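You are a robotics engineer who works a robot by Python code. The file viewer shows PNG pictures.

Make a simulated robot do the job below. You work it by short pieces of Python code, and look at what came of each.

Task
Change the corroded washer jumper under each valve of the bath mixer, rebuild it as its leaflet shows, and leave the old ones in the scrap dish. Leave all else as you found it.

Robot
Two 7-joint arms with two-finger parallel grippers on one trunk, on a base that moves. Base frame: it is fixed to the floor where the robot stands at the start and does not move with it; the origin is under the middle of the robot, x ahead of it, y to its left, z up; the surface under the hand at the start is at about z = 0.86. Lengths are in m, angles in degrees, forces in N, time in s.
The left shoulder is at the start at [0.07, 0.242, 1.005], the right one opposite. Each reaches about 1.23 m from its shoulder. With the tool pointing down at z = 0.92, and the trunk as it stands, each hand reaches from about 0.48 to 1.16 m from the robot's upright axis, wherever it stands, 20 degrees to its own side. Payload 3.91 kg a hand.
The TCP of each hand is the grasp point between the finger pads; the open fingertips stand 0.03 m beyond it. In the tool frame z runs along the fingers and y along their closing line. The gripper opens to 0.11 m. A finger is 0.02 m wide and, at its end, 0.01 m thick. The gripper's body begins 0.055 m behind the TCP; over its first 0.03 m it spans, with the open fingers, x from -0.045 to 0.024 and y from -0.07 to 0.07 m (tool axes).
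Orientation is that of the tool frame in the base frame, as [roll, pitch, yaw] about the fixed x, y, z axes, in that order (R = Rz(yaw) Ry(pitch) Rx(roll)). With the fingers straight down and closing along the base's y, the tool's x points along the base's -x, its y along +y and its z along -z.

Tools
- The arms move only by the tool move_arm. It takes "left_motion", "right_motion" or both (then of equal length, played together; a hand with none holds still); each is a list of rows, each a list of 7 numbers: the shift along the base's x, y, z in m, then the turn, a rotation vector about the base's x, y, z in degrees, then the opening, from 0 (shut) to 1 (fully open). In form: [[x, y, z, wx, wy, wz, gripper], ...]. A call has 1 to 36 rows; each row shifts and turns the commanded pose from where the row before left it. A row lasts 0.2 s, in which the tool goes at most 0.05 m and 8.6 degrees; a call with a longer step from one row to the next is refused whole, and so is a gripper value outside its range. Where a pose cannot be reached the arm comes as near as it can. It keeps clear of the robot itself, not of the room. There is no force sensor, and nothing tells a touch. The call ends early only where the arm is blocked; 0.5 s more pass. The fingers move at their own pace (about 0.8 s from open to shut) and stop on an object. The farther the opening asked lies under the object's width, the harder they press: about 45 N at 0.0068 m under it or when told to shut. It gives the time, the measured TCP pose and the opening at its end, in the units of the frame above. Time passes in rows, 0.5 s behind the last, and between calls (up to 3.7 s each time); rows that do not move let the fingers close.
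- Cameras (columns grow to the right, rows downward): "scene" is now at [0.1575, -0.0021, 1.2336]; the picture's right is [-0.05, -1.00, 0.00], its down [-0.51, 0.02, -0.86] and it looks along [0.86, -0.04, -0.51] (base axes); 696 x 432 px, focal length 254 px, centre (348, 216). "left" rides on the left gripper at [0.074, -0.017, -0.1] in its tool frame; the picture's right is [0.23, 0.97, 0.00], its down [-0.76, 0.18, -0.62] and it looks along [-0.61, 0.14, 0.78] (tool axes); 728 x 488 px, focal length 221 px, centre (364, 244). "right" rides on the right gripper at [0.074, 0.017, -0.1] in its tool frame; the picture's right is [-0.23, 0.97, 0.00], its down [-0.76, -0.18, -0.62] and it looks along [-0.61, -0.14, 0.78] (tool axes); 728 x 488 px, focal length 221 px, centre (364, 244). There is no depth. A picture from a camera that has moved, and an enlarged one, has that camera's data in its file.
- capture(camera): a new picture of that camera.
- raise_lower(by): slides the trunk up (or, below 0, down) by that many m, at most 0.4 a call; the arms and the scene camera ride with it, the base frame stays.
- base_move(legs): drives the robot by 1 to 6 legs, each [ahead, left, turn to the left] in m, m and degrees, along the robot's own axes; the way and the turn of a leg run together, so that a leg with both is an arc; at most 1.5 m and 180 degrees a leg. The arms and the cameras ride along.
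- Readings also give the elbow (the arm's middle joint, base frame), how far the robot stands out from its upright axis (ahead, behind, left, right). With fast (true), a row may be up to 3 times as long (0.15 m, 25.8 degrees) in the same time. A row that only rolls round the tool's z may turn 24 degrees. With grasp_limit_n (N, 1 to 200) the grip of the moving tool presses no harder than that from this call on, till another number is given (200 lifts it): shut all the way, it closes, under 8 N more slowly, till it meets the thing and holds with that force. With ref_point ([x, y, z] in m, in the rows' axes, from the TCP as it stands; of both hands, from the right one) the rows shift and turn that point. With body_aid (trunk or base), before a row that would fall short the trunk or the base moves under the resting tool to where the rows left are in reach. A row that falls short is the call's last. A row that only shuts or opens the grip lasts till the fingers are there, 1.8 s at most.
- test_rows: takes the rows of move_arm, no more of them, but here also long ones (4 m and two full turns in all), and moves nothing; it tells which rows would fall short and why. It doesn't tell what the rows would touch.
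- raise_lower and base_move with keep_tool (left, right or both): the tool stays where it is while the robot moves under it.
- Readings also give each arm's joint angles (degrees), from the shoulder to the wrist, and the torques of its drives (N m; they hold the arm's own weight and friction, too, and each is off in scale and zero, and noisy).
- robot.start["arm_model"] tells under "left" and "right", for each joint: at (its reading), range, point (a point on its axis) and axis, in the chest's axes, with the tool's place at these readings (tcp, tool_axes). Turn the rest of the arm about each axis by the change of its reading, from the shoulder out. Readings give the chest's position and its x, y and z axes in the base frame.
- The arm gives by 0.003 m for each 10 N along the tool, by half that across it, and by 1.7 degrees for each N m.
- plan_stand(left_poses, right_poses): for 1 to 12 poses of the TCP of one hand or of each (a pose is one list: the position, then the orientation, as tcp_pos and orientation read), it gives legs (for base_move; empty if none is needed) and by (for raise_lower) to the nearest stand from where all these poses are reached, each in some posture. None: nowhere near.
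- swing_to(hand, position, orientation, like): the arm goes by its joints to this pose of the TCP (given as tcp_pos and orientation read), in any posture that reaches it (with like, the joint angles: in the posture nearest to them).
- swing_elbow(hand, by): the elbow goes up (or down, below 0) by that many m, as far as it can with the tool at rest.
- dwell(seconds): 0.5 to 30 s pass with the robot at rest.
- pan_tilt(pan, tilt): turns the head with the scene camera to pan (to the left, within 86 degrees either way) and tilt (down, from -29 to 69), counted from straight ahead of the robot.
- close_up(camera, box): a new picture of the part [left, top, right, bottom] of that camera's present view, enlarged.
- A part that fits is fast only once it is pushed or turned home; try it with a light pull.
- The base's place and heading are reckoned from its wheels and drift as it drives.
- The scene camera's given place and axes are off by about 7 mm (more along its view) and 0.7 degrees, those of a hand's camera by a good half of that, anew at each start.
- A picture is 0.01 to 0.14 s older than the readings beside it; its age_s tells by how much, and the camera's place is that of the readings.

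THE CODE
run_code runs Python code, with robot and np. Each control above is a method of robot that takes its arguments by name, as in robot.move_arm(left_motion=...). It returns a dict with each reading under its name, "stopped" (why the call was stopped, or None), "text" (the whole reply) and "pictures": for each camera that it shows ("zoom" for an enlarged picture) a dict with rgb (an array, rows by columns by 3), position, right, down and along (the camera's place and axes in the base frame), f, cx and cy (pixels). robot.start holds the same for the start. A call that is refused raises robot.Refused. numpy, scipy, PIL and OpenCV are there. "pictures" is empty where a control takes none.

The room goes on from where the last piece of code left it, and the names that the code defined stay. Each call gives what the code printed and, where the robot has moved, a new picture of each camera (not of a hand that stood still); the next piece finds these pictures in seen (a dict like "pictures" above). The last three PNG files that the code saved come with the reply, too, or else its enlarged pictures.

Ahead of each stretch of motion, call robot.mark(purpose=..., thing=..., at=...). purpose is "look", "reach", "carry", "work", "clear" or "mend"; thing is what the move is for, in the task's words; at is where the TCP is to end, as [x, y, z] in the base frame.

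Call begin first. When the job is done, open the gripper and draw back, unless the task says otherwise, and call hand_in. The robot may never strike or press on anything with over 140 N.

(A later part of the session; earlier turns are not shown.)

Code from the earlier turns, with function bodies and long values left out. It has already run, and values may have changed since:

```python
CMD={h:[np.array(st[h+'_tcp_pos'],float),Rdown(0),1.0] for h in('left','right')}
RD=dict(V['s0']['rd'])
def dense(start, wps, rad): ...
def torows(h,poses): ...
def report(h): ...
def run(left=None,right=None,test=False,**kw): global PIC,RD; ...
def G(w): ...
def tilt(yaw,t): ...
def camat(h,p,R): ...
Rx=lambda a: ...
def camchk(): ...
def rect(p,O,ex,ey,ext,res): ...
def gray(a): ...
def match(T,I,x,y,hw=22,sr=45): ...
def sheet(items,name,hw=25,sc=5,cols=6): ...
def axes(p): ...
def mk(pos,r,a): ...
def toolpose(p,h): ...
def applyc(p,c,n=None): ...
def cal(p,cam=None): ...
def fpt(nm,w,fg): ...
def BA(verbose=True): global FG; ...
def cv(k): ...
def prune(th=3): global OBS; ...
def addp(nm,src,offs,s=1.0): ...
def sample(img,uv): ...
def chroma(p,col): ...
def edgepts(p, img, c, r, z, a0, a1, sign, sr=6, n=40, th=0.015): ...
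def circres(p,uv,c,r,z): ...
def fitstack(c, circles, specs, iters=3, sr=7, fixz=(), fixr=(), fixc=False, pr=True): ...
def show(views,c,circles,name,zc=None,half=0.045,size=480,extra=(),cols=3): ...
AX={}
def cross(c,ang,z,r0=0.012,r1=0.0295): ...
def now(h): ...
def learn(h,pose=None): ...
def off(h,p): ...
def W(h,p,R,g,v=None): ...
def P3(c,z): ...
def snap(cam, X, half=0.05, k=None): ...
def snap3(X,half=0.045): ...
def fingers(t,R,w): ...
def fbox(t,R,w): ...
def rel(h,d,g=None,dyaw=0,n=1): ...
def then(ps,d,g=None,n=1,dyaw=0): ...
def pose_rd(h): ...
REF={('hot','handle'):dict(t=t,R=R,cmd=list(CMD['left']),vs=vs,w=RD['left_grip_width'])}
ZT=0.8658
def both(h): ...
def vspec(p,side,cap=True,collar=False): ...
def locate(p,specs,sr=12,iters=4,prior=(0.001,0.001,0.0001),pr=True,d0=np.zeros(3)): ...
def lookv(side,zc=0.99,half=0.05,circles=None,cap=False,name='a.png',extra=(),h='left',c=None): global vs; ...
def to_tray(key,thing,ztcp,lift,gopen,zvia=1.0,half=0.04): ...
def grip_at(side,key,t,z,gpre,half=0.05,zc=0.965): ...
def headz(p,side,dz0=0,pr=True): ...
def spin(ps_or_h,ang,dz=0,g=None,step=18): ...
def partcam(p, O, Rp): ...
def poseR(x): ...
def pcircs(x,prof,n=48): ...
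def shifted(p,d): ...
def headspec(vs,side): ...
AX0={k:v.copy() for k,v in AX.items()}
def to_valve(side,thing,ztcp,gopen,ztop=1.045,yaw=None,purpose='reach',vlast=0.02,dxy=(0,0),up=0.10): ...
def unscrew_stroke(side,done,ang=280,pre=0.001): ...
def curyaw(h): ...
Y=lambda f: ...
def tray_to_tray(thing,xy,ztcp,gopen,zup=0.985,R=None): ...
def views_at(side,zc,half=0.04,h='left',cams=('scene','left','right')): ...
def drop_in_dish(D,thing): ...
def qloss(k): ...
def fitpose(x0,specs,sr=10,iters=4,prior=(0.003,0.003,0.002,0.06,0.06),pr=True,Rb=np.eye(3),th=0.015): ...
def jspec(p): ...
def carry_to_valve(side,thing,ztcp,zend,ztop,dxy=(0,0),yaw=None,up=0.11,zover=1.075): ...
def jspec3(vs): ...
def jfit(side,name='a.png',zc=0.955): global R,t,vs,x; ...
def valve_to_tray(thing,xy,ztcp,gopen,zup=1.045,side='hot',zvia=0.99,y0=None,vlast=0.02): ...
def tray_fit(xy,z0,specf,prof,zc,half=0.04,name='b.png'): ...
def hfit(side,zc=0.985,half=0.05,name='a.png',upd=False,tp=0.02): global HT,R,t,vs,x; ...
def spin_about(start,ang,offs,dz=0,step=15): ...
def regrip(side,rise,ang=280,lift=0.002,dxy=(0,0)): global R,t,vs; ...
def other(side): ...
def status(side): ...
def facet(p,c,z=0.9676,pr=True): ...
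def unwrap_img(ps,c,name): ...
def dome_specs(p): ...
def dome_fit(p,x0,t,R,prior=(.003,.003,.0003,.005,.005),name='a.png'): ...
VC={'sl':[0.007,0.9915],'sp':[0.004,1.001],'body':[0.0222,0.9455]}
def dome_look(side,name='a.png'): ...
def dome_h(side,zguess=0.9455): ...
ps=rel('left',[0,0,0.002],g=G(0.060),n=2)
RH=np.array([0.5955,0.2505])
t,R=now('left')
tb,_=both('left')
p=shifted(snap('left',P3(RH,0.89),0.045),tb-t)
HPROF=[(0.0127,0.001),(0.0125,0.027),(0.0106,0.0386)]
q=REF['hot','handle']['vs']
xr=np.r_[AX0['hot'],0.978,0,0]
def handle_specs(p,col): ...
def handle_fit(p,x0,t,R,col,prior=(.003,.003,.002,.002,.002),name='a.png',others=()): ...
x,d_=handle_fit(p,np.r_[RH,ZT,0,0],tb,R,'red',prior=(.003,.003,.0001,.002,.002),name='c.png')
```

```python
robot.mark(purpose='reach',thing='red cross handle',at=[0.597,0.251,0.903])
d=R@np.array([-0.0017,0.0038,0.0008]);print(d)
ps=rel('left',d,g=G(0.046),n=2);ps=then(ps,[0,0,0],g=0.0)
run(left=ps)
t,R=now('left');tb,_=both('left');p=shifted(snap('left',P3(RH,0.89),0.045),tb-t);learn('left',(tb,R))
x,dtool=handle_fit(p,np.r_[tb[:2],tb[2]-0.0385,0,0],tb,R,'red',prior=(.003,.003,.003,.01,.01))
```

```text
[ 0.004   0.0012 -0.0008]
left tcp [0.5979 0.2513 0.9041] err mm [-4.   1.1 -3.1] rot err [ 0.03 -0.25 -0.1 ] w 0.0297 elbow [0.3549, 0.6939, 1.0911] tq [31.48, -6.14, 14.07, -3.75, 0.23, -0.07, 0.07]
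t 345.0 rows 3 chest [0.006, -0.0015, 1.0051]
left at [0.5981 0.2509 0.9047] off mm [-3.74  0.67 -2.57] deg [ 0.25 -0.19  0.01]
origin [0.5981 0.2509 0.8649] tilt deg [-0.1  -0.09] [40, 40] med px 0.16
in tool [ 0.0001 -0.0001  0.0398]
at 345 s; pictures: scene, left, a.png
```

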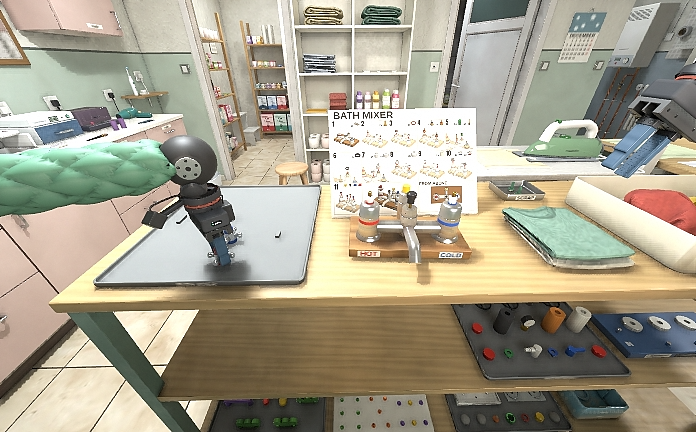

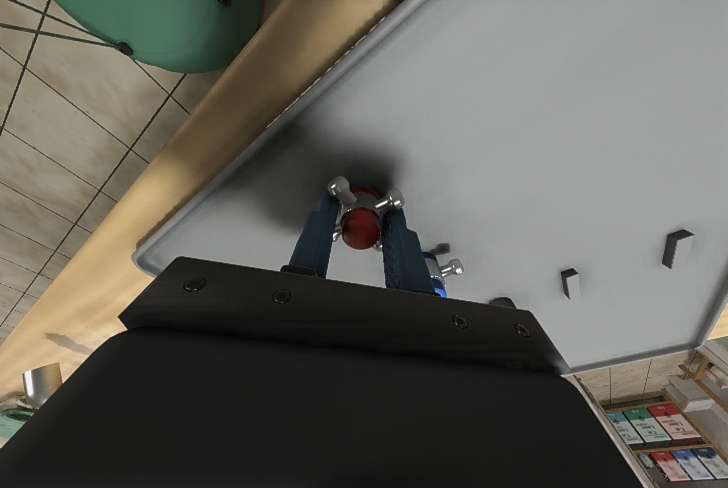

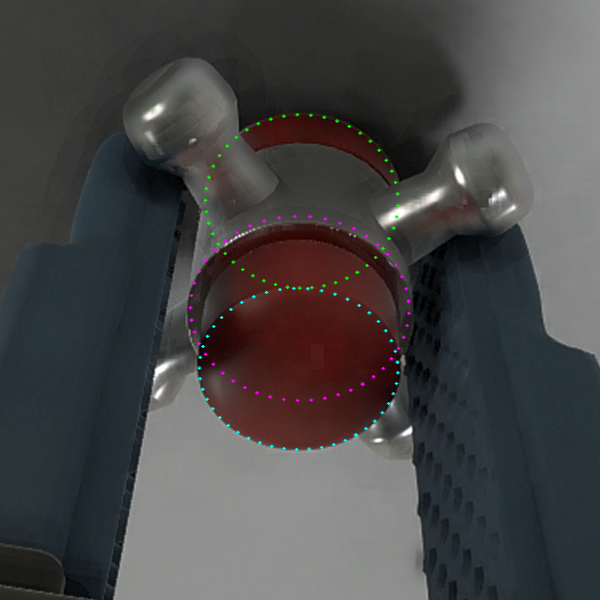

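```python
dxy=-(R@dtool)[:2]
carry_to_valve('hot','red cross handle',ztcp=1.042,zend=1.017,ztop=1.066,dxy=dxy,up=0.14,yaw=-50.2)
def handle_look(side,name='a.png',zc=0.995):
    col='red' if side=='hot' else 'blue'
    vs,t,R=views_at(side,zc,half=0.045)
    x0=np.r_[t+R@dtool,0,0]
    x=fitpose(x0,handle_specs(vs[1],col),prior=(.002,.002,.002,.005,.005),sr=10,pr=False)
    print('handle',np.round(x[:3],4),'in tool',np.round(R.T@(x[:3]-t),4),'err mm',(x[:2]-AX[side])*1e3,'tq',RD['left_joint torques'],'yaw',curyaw('left'))
    show(vs,AX[side],VC,name,zc=zc,half=0.04,size=600,extra=pcircs(x,HPROF));return vs,t,R,x
vs,t,R,x=handle_look('hot')
```

```text
left tcp [ 0.6476 -0.0745  1.0374] err mm [-5.7  1.4 -5.8] rot err [ 0.03 -0.12  0.04] w 0.0297 elbow [0.5348, 0.4196, 1.2163] tq [42.62, 0.13, 15.81, -8.76, 0.38, -0.08, 0.07]
t 348.9 rows 17 chest [0.0077, -0.0031, 1.0045]
scene [ 0.5  0.4 -0.1] left [-0.4  0.2 -0. ] right [0.2 2.3 0.1] hand [ 0.6476 -0.0744  1.0382] off [-5.7  1.5 -5. ]
handle [ 0.6476 -0.0743  0.9984] in tool [ 0.0001 -0.0001  0.0398] err mm [-1.7179  0.0316] tq [42.62, 0.13, 15.81, -8.76, 0.38, -0.08, 0.07] yaw -50.14018124583361
at 349 s; pictures: scene, left, a.png
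```

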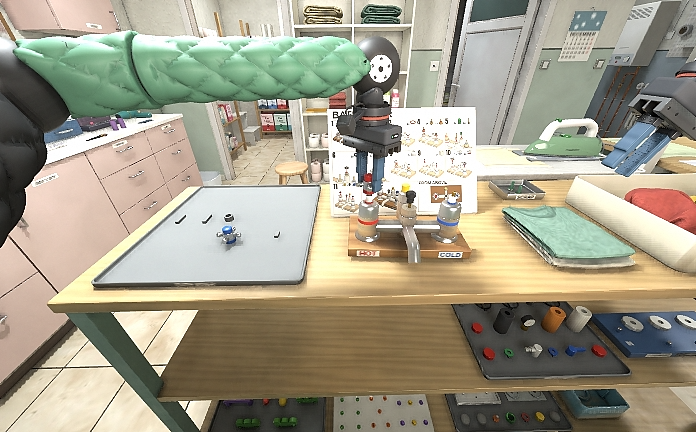

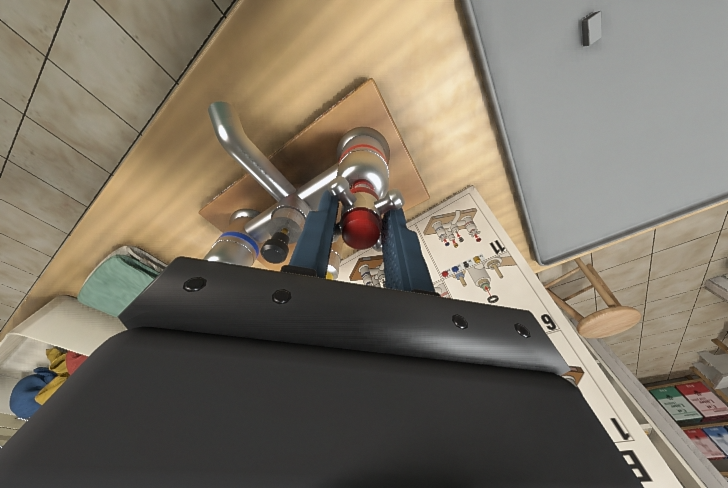

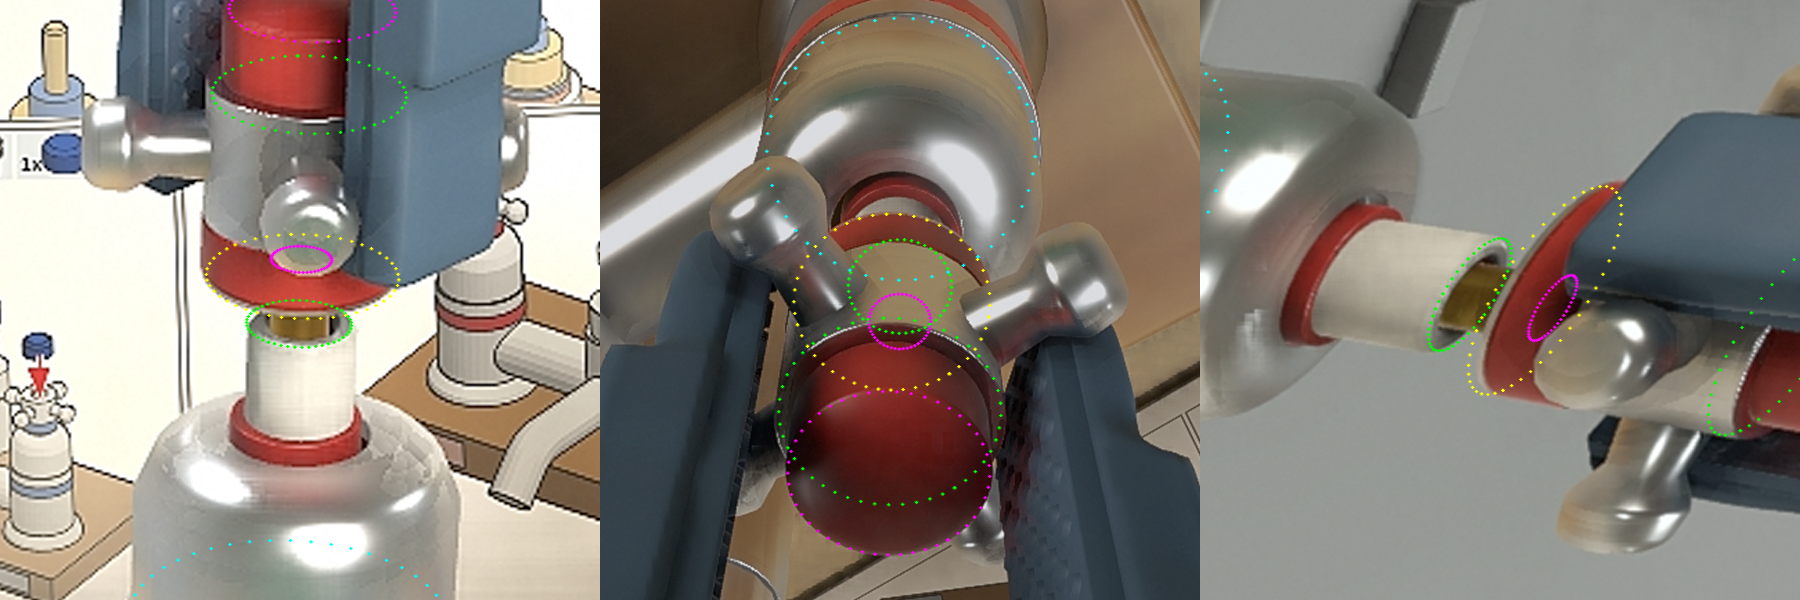

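```python
def handle_multi(side,vs,x0,name='a.png',zc=0.995):
    col='red' if side=='hot' else 'blue'
    Cs=[chroma(v,col) for v in vs]
    sp=[(vs[0],Cs[0],0.0127,0.001,-80,40,-1),(vs[2],Cs[2],0.0127,0.001,-70,70,-1)]
    x=fitpose(x0,sp,prior=(.003,.003,.003,.001,.001),sr=12)
    print('side views: err mm',(x[:2]-AX[side])*1e3,'z',x[2])
    # left view again at that height
    v=vs[1];dz=x[2]-x0[2]
    v2=shifted(v,np.array([0,0,dz]));q=shifted(snap('left',P3(AX[side],0.94),0.05),v2['position']-snap('left',P3(AX[side],0.94),0.05)['position'])
    d,_=locate(q,vspec(q,side,False),sr=14,d0=np.zeros(3),pr=False,iters=5);v2=shifted(v2,d)
    xl=fitpose(np.r_[x0[:3]+d+[0,0,dz],0,0],handle_specs(v2,col),prior=(.002,.002,.002,.005,.005),sr=10,pr=False)
    print('left view: err mm',(xl[:2]-AX[side])*1e3,'z',xl[2],'d',d)
    show([vs[0],v2,vs[2]],AX[side],VC,name,zc=zc,half=0.03,size=600,extra=pcircs(x,HPROF));return x,xl
xs,xl=handle_multi('hot',vs,x)
```

```text
origin [ 0.6472 -0.0737  0.9998] tilt deg [-0.02 -0.02] [40, 40] med px 0.17
side views: err mm [-2.1381  0.66  ] z 0.9998008135821669
left view: err mm [-1.9711  0.2319] z 0.9997877128554016 d [-0.0003  0.0002 -0.    ]
at 349 s; pictures: a.png
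```

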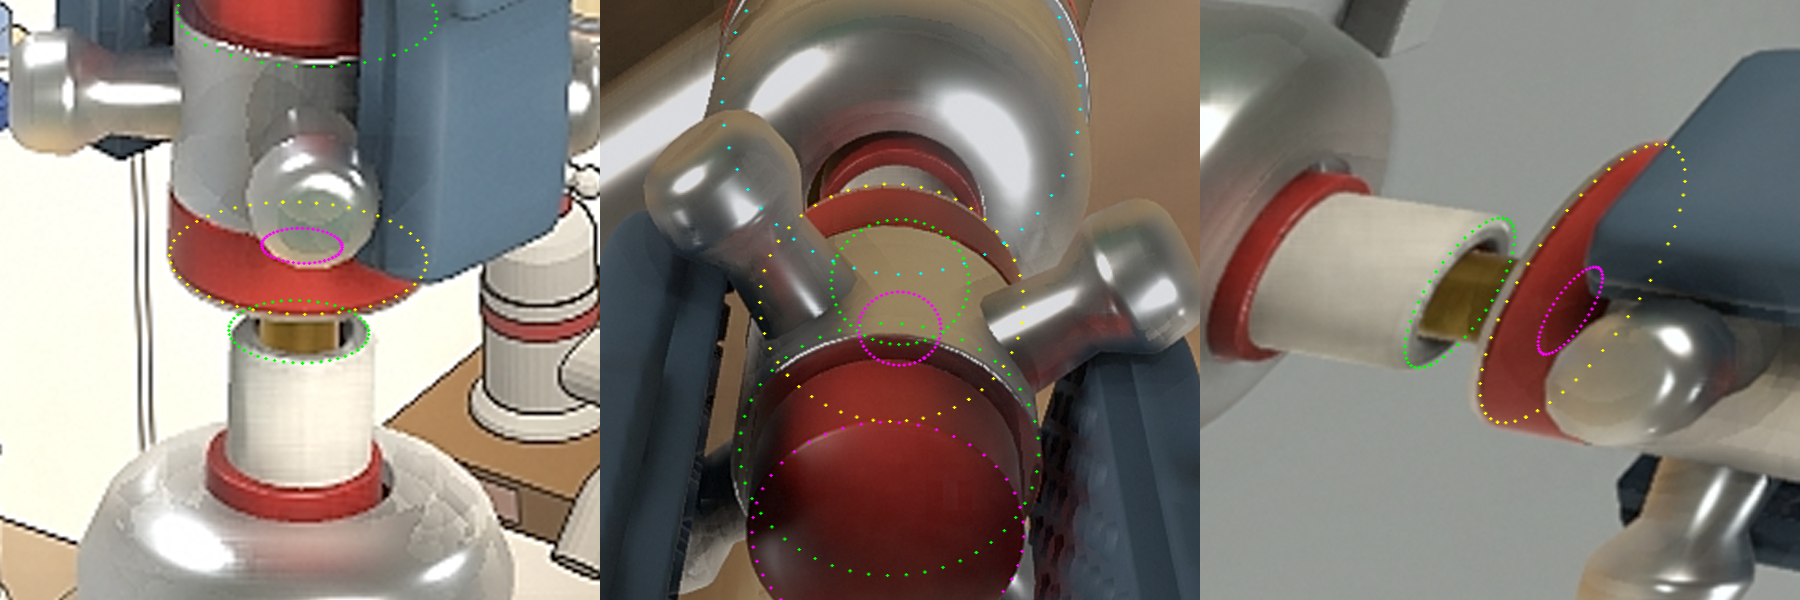

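```python
learn('left',(xs[:3]-R@dtool,R))
ps=rel('left',[0.0017,-0.0006,-0.005],n=2)
run(left=ps)
vs,t,R,x=handle_look('hot',name='b.png');xs,xl=handle_multi('hot',vs,x)
```

```text
left at [ 0.6472 -0.0737  1.0396] off mm [-6.08  2.18 -3.57] deg [ 0.09 -0.1  -0.02]
left tcp [ 0.6506 -0.0753  1.0349] err mm [-4.4  1.2 -3.3] rot err [ 0.03 -0.12  0.04] w 0.0297 elbow [0.5377, 0.4204, 1.2127] tq [42.28, -0.54, 16.15, -8.98, 0.33, -0.04, 0.16]
t 349.7 rows 2 chest [0.0077, -0.0034, 1.0045]
scene [ 0.6  0.4 -0.1] left [-0.5  1.1 -0. ] right [0.2 2.3 0.1] hand [ 0.6504 -0.0748  1.0353] off [-4.6  1.7 -2.9]
handle [ 0.6503 -0.0747  0.9955] in tool [ 0.0001 -0.0001  0.0398] err mm [ 1.0367 -0.4137] tq [42.28, -0.54, 16.15, -8.98, 0.33, -0.04, 0.16] yaw -50.14018124583361
origin [ 0.6503 -0.0744  0.9959] tilt deg [-0.07  0.02] [40, 40] med px 0.12
side views: err mm [ 0.9758 -0.0451] z 0.9958518545343719
left view: err mm [ 0.9799 -0.3533] z 0.9958443981835304 d [-0.0001  0.0001 -0.    ]
at 350 s; pictures: scene, left, b.png, a.png
```

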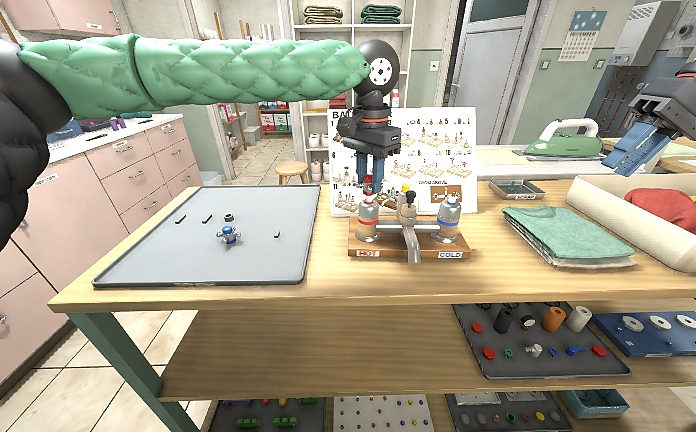

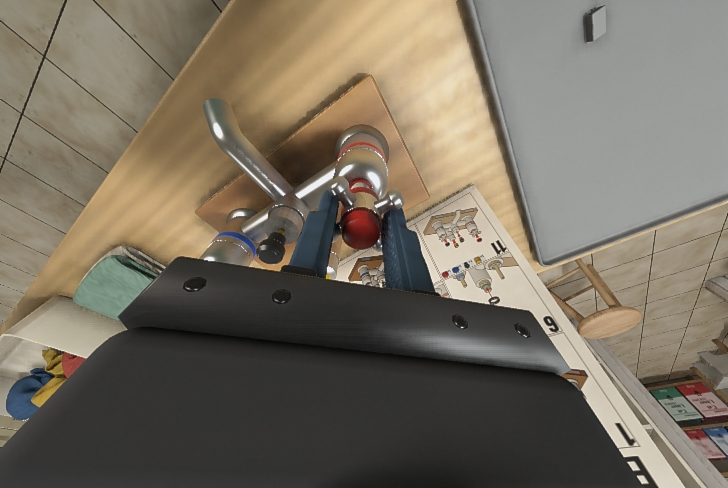

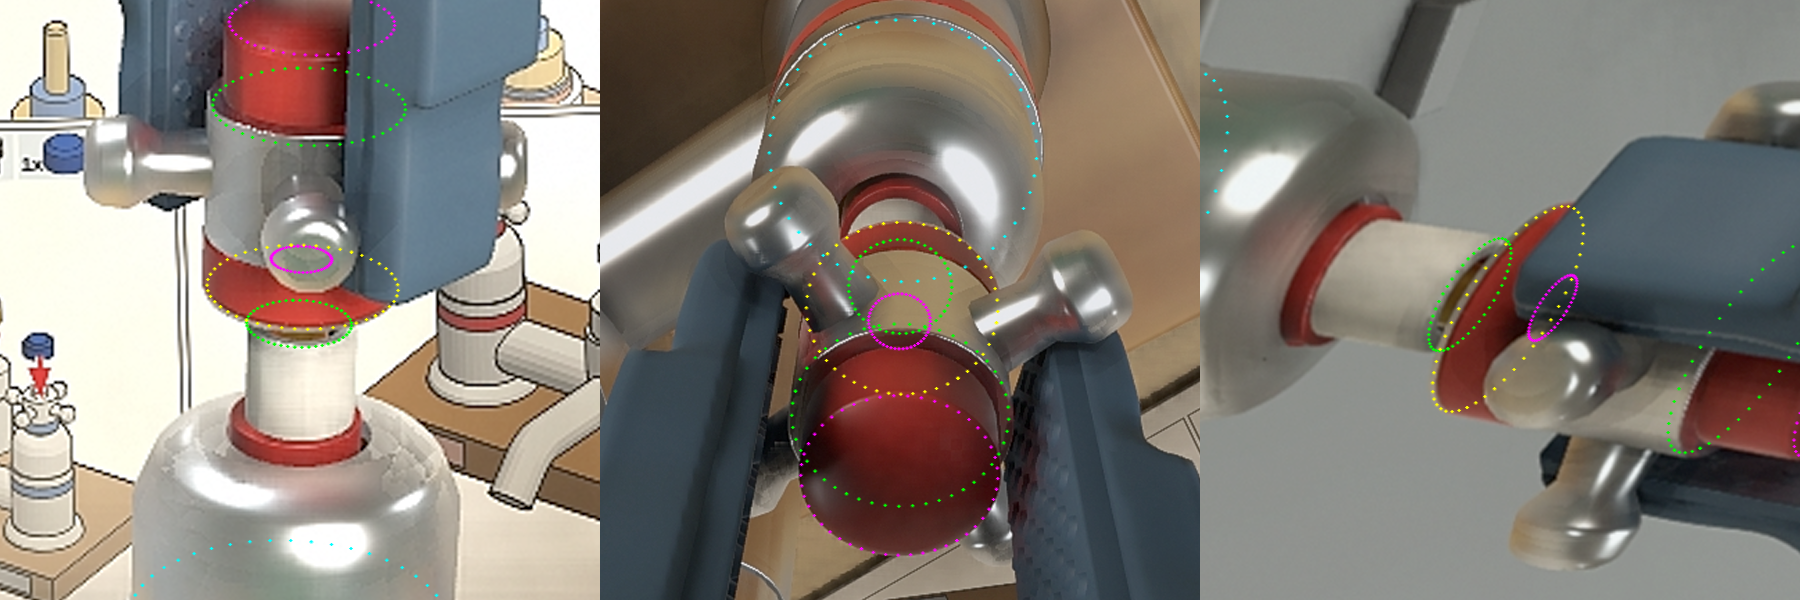

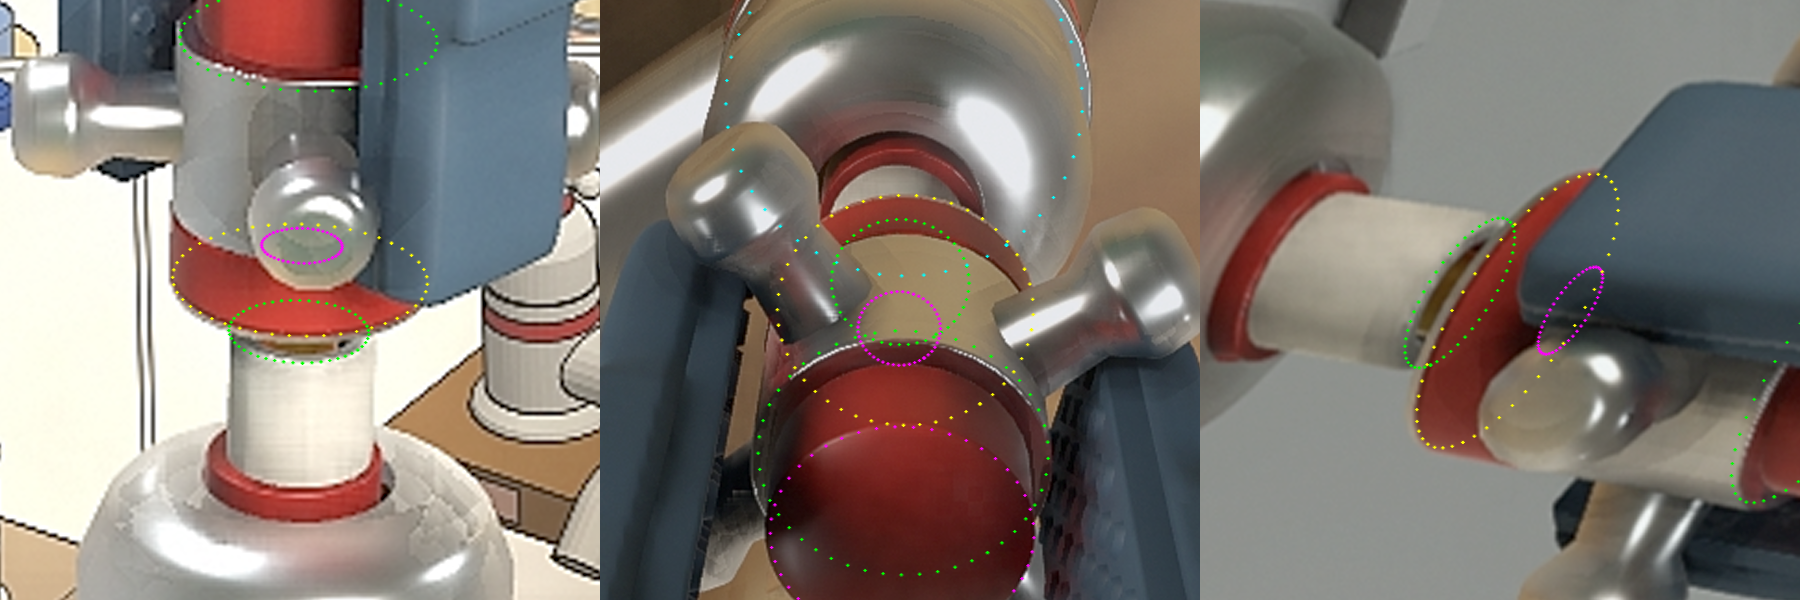

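```python
robot.mark(purpose='work',thing='red cross handle',at=[0.6493,-0.0743,1.017])
ps=rel('left',[-0.0007,0,-0.002],n=1);ps=then(ps,[0,0,-0.0055],n=2)
run(left=ps)
vs,t,R,x=handle_look('hot',name='b.png');xs,xl=handle_multi('hot',vs,x,zc=0.99)
```

```text
left tcp [ 0.6507 -0.0753  1.0252] err mm [-3.6  1.2 -5.5] rot err [ 0.03 -0.12  0.04] w 0.0297 elbow [0.5423, 0.417, 1.209] tq [42.38, 1.91, 16.37, -7.65, 0.37, -0.19, -0.01]
t 350.5 rows 3 chest [0.0077, -0.0033, 1.0045]
scene [ 0.6  0.4 -0.1] left [-0.3  0.2 -0. ] right [0.1 2.4 0.1] hand [ 0.6505 -0.0753  1.0252] off [-3.8  1.2 -5.5]
handle [ 0.6506 -0.0754  0.9852] in tool [-0.0001 -0.      0.04  ] err mm [ 1.3164 -1.019 ] tq [42.38, 1.91, 16.37, -7.65, 0.37, -0.19, -0.01] yaw -50.14018124583361
origin [ 0.65   -0.0748  0.9867] tilt deg [-0.03 -0.02] [40, 40] med px 0.11
side views: err mm [ 0.6702 -0.4567] z 0.9867158350527029
left view: err mm [ 1.0442 -0.8017] z 0.9866895744471335 d [-0.0003  0.0002 -0.    ]
at 351 s; pictures: scene, left, b.png, a.png
```

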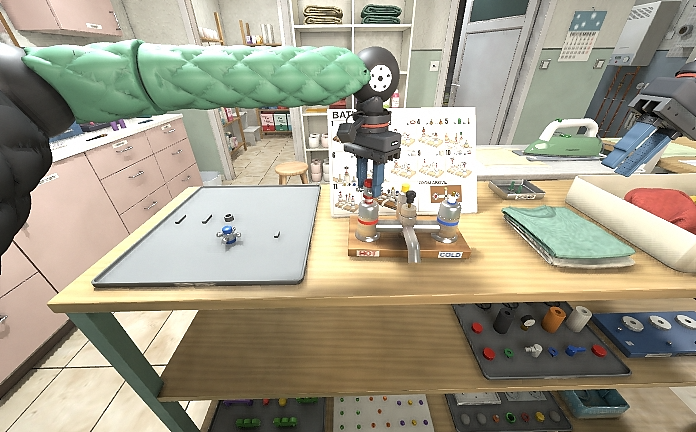

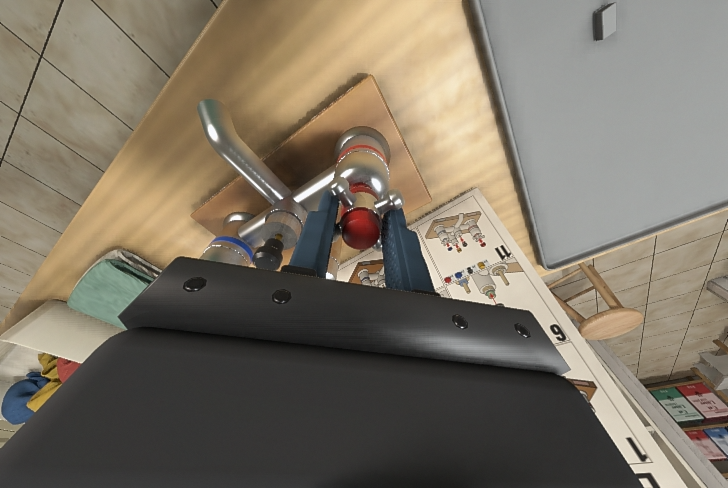

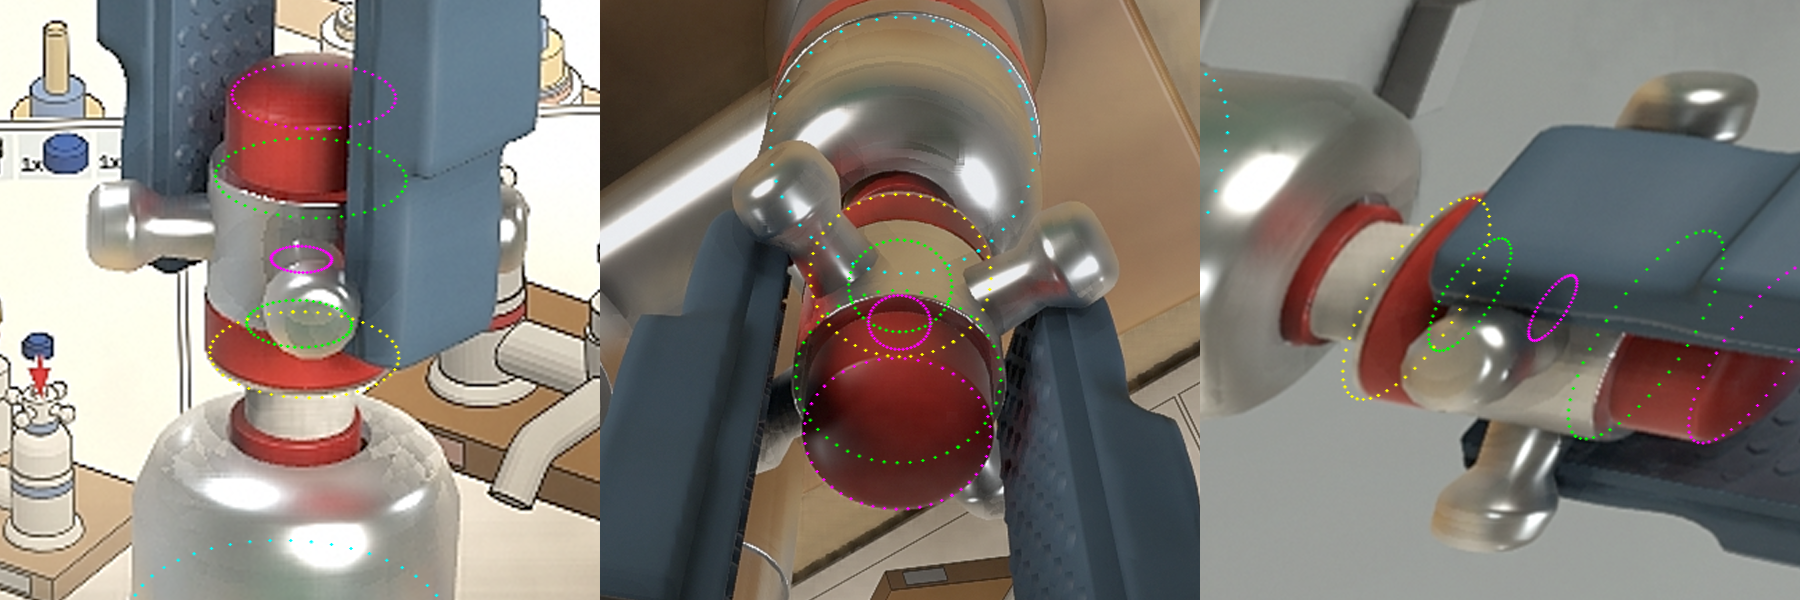

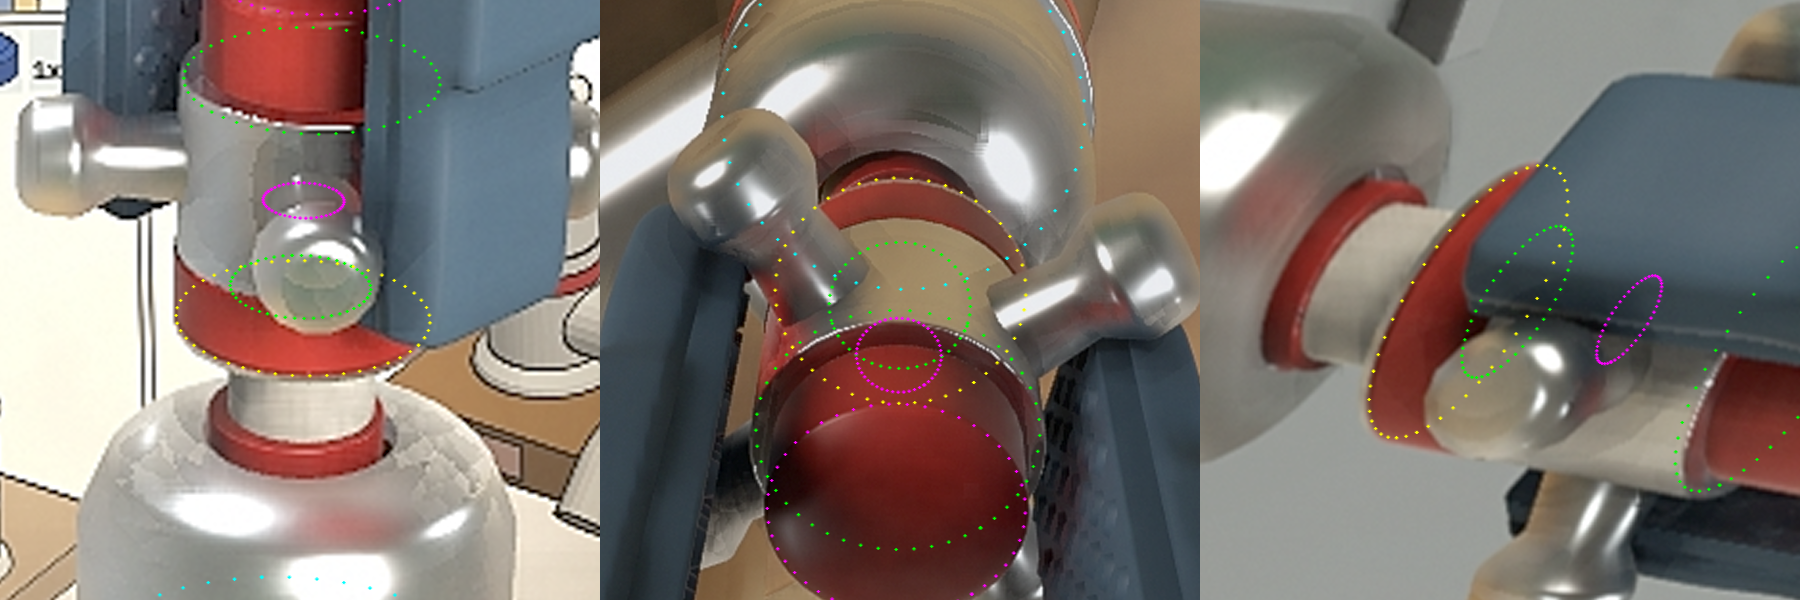

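```python
def side_fit(side,vs,x0):
    col='red' if side=='hot' else 'blue'
    sp=[(vs[0],chroma(vs[0],col),0.0127,0.001,-80,40,-1),(vs[2],chroma(vs[2],col),0.0127,0.001,-70,70,-1)]
    return fitpose(x0,sp,prior=(.003,.003,.003,.001,.001),sr=12)
xr=side_fit('hot',REF['hot','handle']['vs'],np.r_[AX0['hot'],0.978,0,0]);print('orig',xr[:3],xr[:2]-AX0['hot'])
zfree=CMD['left'][0][2]-xs[2];print(zfree)
ps=rel('left',[-0.0007,0.0005,-0.003],n=1);ps=then(ps,[0,0,-0.0065],n=2)
run(left=ps)
vs,t,R,x=handle_look('hot',name='b.png');xs,xl=handle_multi('hot',vs,x,zc=0.99)
```

```text
origin [ 0.6472 -0.0746  0.9779] tilt deg [0. 0.] [40, 33] med px 0.11
orig [ 0.6472 -0.0746  0.9779] [0.0002 0.0001]
0.04395138272118004
left tcp [ 0.6476 -0.0741  1.0166] err mm [-6.   1.9 -4.6] rot err [ 0.02 -0.26  0.04] w 0.0297 elbow [0.5384, 0.4216, 1.2112] tq [41.93, 0.86, 14.73, -6.99, 0.39, -0.08, 0.11]
t 351.6 rows 3 chest [0.0076, -0.0033, 1.0041]
scene [ 0.6  0.3 -0.1] left [ 0.5  0.9 -0. ] right [0.1 2.3 0.1] hand [ 0.6492 -0.0747  1.0175] off [-4.3  1.2 -3.7]
handle [ 0.6493 -0.0748  0.9776] in tool [ 0.   -0.    0.04] err mm [ 0.053  -0.4545] tq [41.93, 0.86, 14.73, -6.99, 0.39, -0.08, 0.11] yaw -50.14018124583361
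origin [ 0.6488 -0.0743  0.9791] tilt deg [-0.01 -0.02] [40, 40] med px 0.13
side views: err mm [-0.4545  0.0147] z 0.9791142851176263
left view: err mm [-0.2528 -0.2067] z 0.9790934260969242 d [-0.0003  0.0002 -0.    ]
at 352 s; pictures: scene, left, b.png, a.png
```

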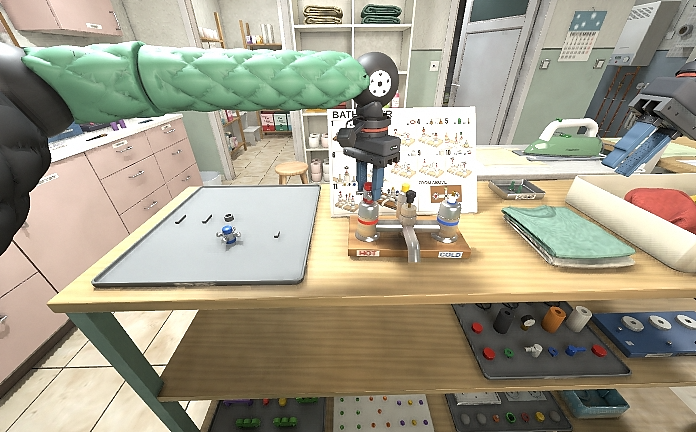

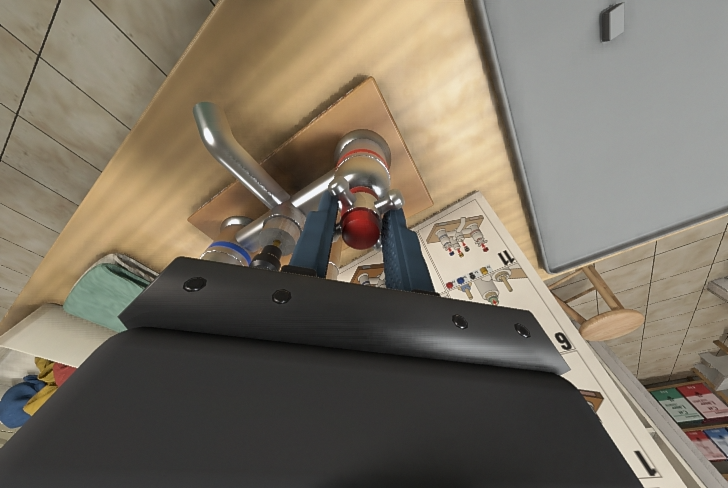

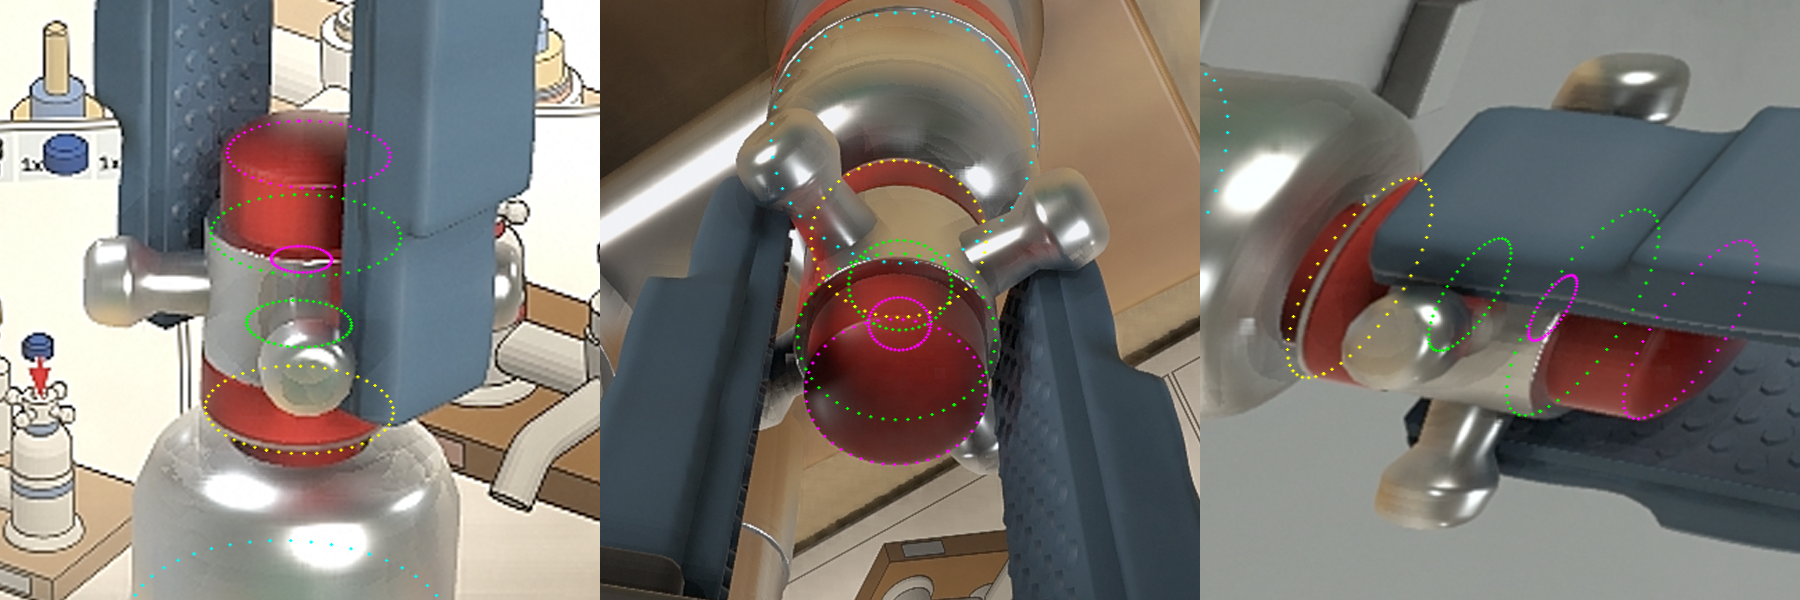

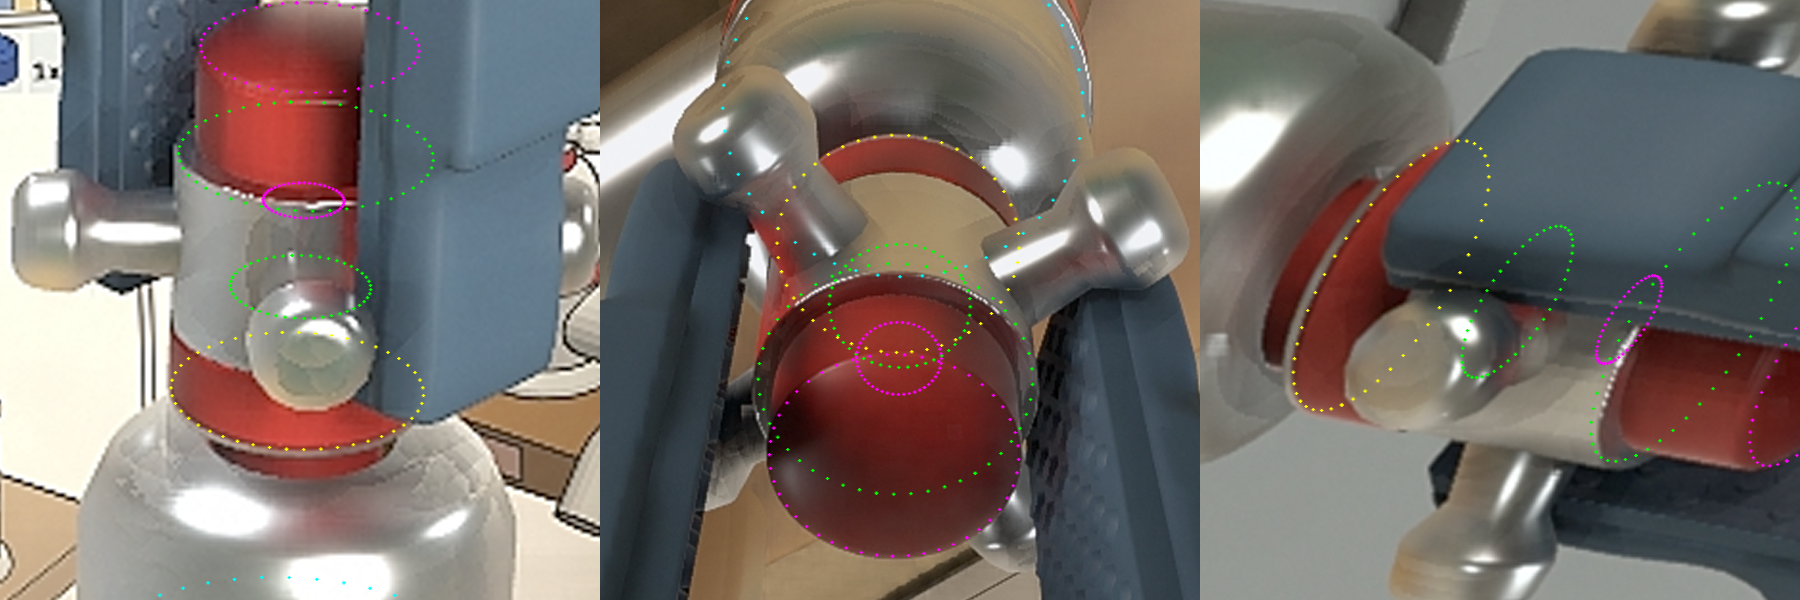

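```python
ps=rel('left',[0.0002,0,-0.009],n=4)
run(left=ps)
vs,t,R,x=handle_look('hot',name='b.png');xs,xl=handle_multi('hot',vs,x,zc=0.99)
```

```text
left tcp [ 0.6506 -0.0749  1.0171] err mm [-3.2  1.1  4.9] rot err [-0.06 -0.32  0.04] w 0.0297 elbow [0.5408, 0.419, 1.2059] tq [30.19, -1.95, 6.17, -4.63, 0.23, 0.07, 0.18]
t 352.6 rows 4 chest [0.0063, -0.0044, 1.0053]
scene [ 0.6  0.4 -0.1] left [-1.5  0.5 -0. ] right [0.1 2.2 0.1] hand [ 0.6495 -0.0745  1.0169] off [-4.3  1.4  4.7]
handle [ 0.6498 -0.0747  0.9767] in tool [-0.0001 -0.0001  0.0402] err mm [ 0.505  -0.4095] tq [30.19, -1.95, 6.17, -4.63, 0.23, 0.07, 0.18] yaw -50.14018124583361
origin [ 0.6493 -0.0743  0.978 ] tilt deg [-0.   -0.04] [40, 40] med px 0.12
side views: err mm [-0.0014  0.0252] z 0.9780236396459804
left view: err mm [ 0.2326 -0.2182] z 0.9779964664511378 d [-0.0003  0.0002 -0.    ]
at 353 s; pictures: scene, b.png, a.png
```

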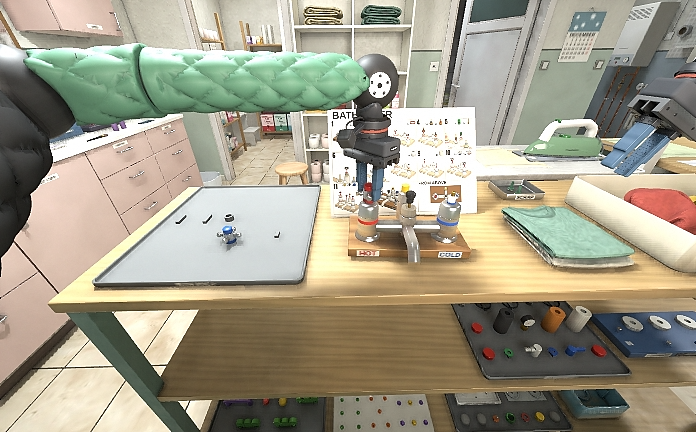

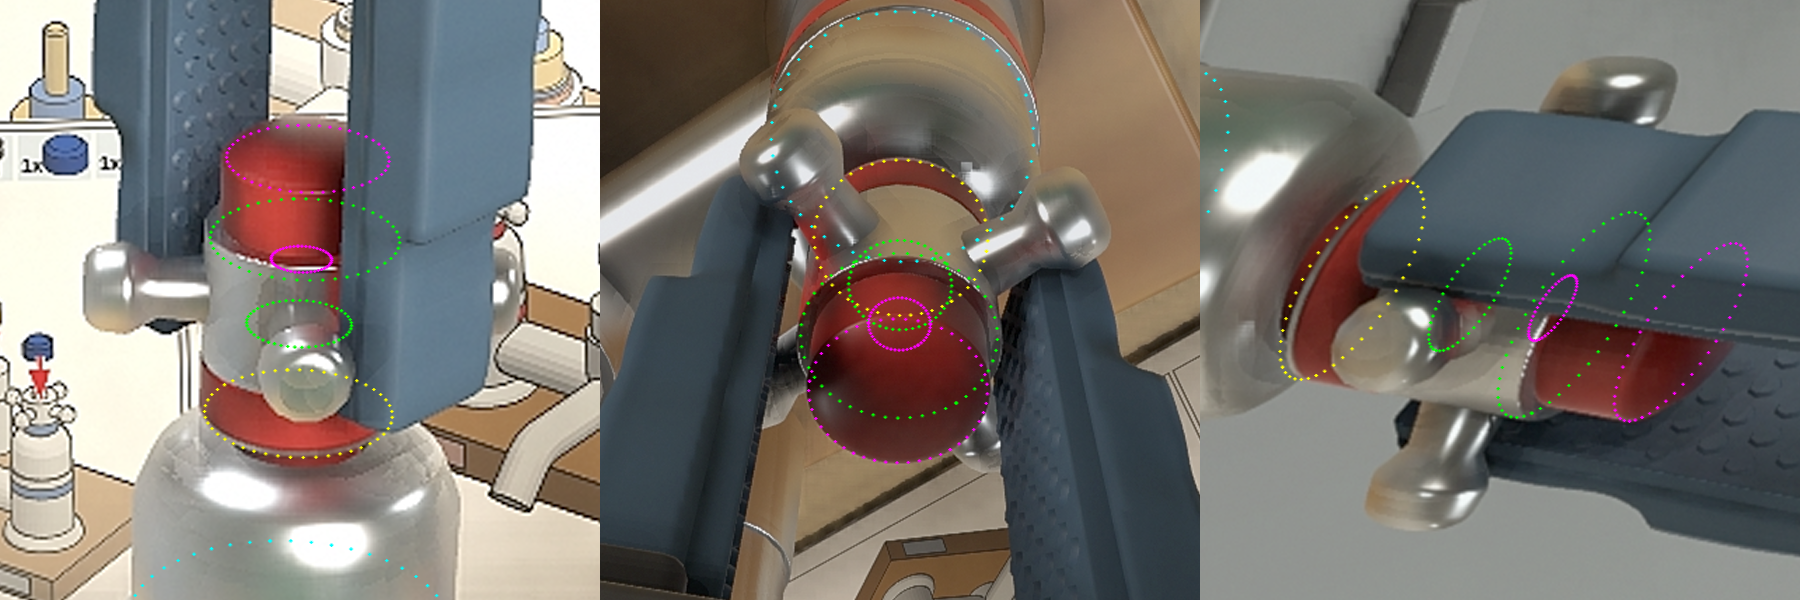

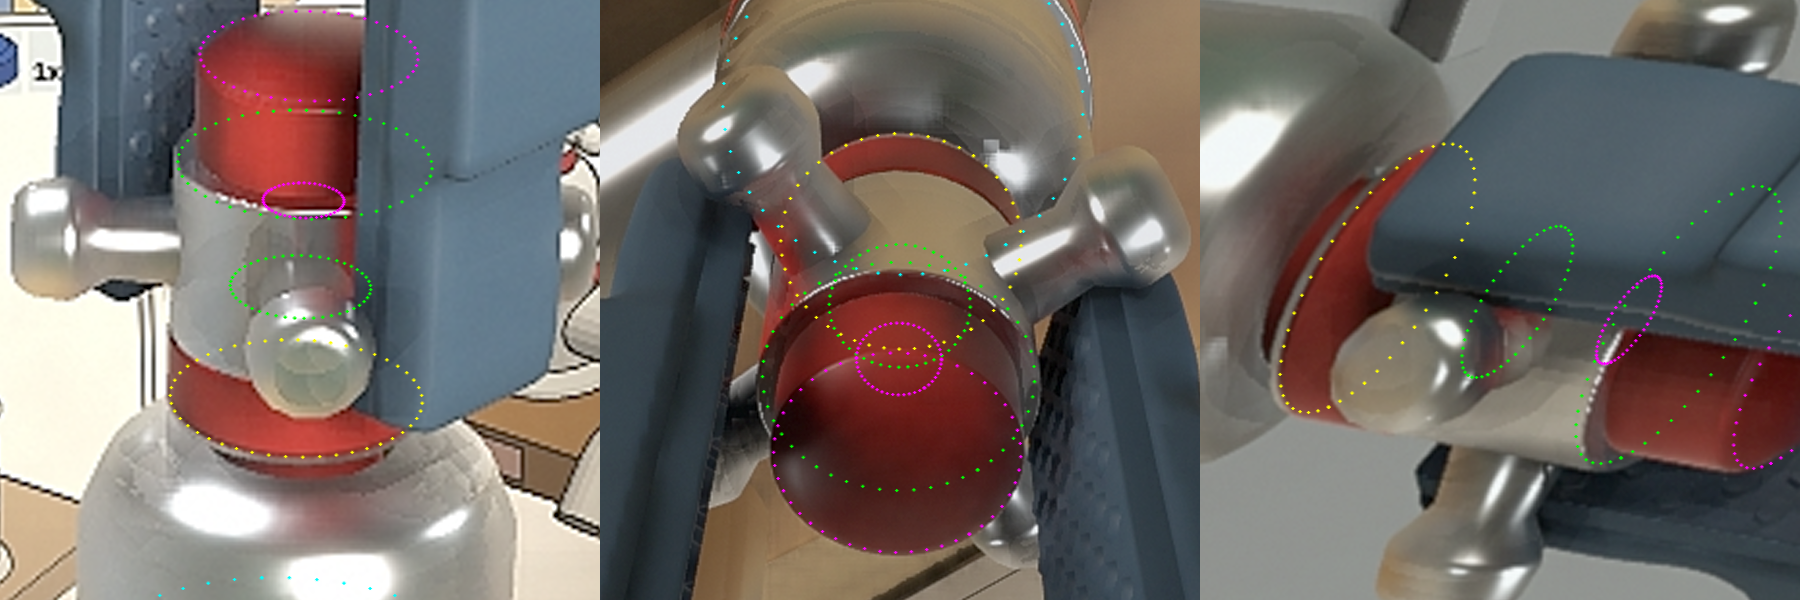

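```python
print(CMD['left'][0])
ps=rel('left',[0,0,0.009],n=2);ps=then(ps,[0,0,0.002],n=1)
run(left=ps)
vs,t,R,x=handle_look('hot',name='b.png');xs,xl=handle_multi('hot',vs,x,zc=0.99)
```

```text
[ 0.6538 -0.076   1.0122]
left tcp [ 0.6507 -0.0749  1.0172] err mm [-3.1  1.1 -6. ] rot err [ 0.11 -0.05  0.04] w 0.0297 elbow [0.5408, 0.419, 1.2059] tq [46.14, 0.95, 20.12, -8.74, 0.65, 0.26, 0.14]
t 353.4 rows 3 chest [0.0093, -0.0034, 1.0031]
scene [ 0.6  0.4 -0.1] left [-1.5  0.6 -0. ] right [-0.4  1.2  0.1] hand [ 0.6495 -0.0746  1.017 ] off [-4.3  1.4 -6.2]
handle [ 0.6497 -0.0747  0.9769] in tool [-0.0001 -0.0001  0.0401] err mm [ 0.4482 -0.3952] tq [46.14, 0.95, 20.12, -8.74, 0.65, 0.26, 0.14] yaw -50.14018124583361
origin [ 0.6494 -0.0742  0.9781] tilt deg [ 0.01 -0.04] [40, 40] med px 0.15
side views: err mm [0.0571 0.0872] z 0.9781151730010306
left view: err mm [ 0.2078 -0.2046] z 0.9780979913770156 d [-0.0002  0.0002 -0.    ]
at 353 s; pictures: scene, b.png, a.png
```

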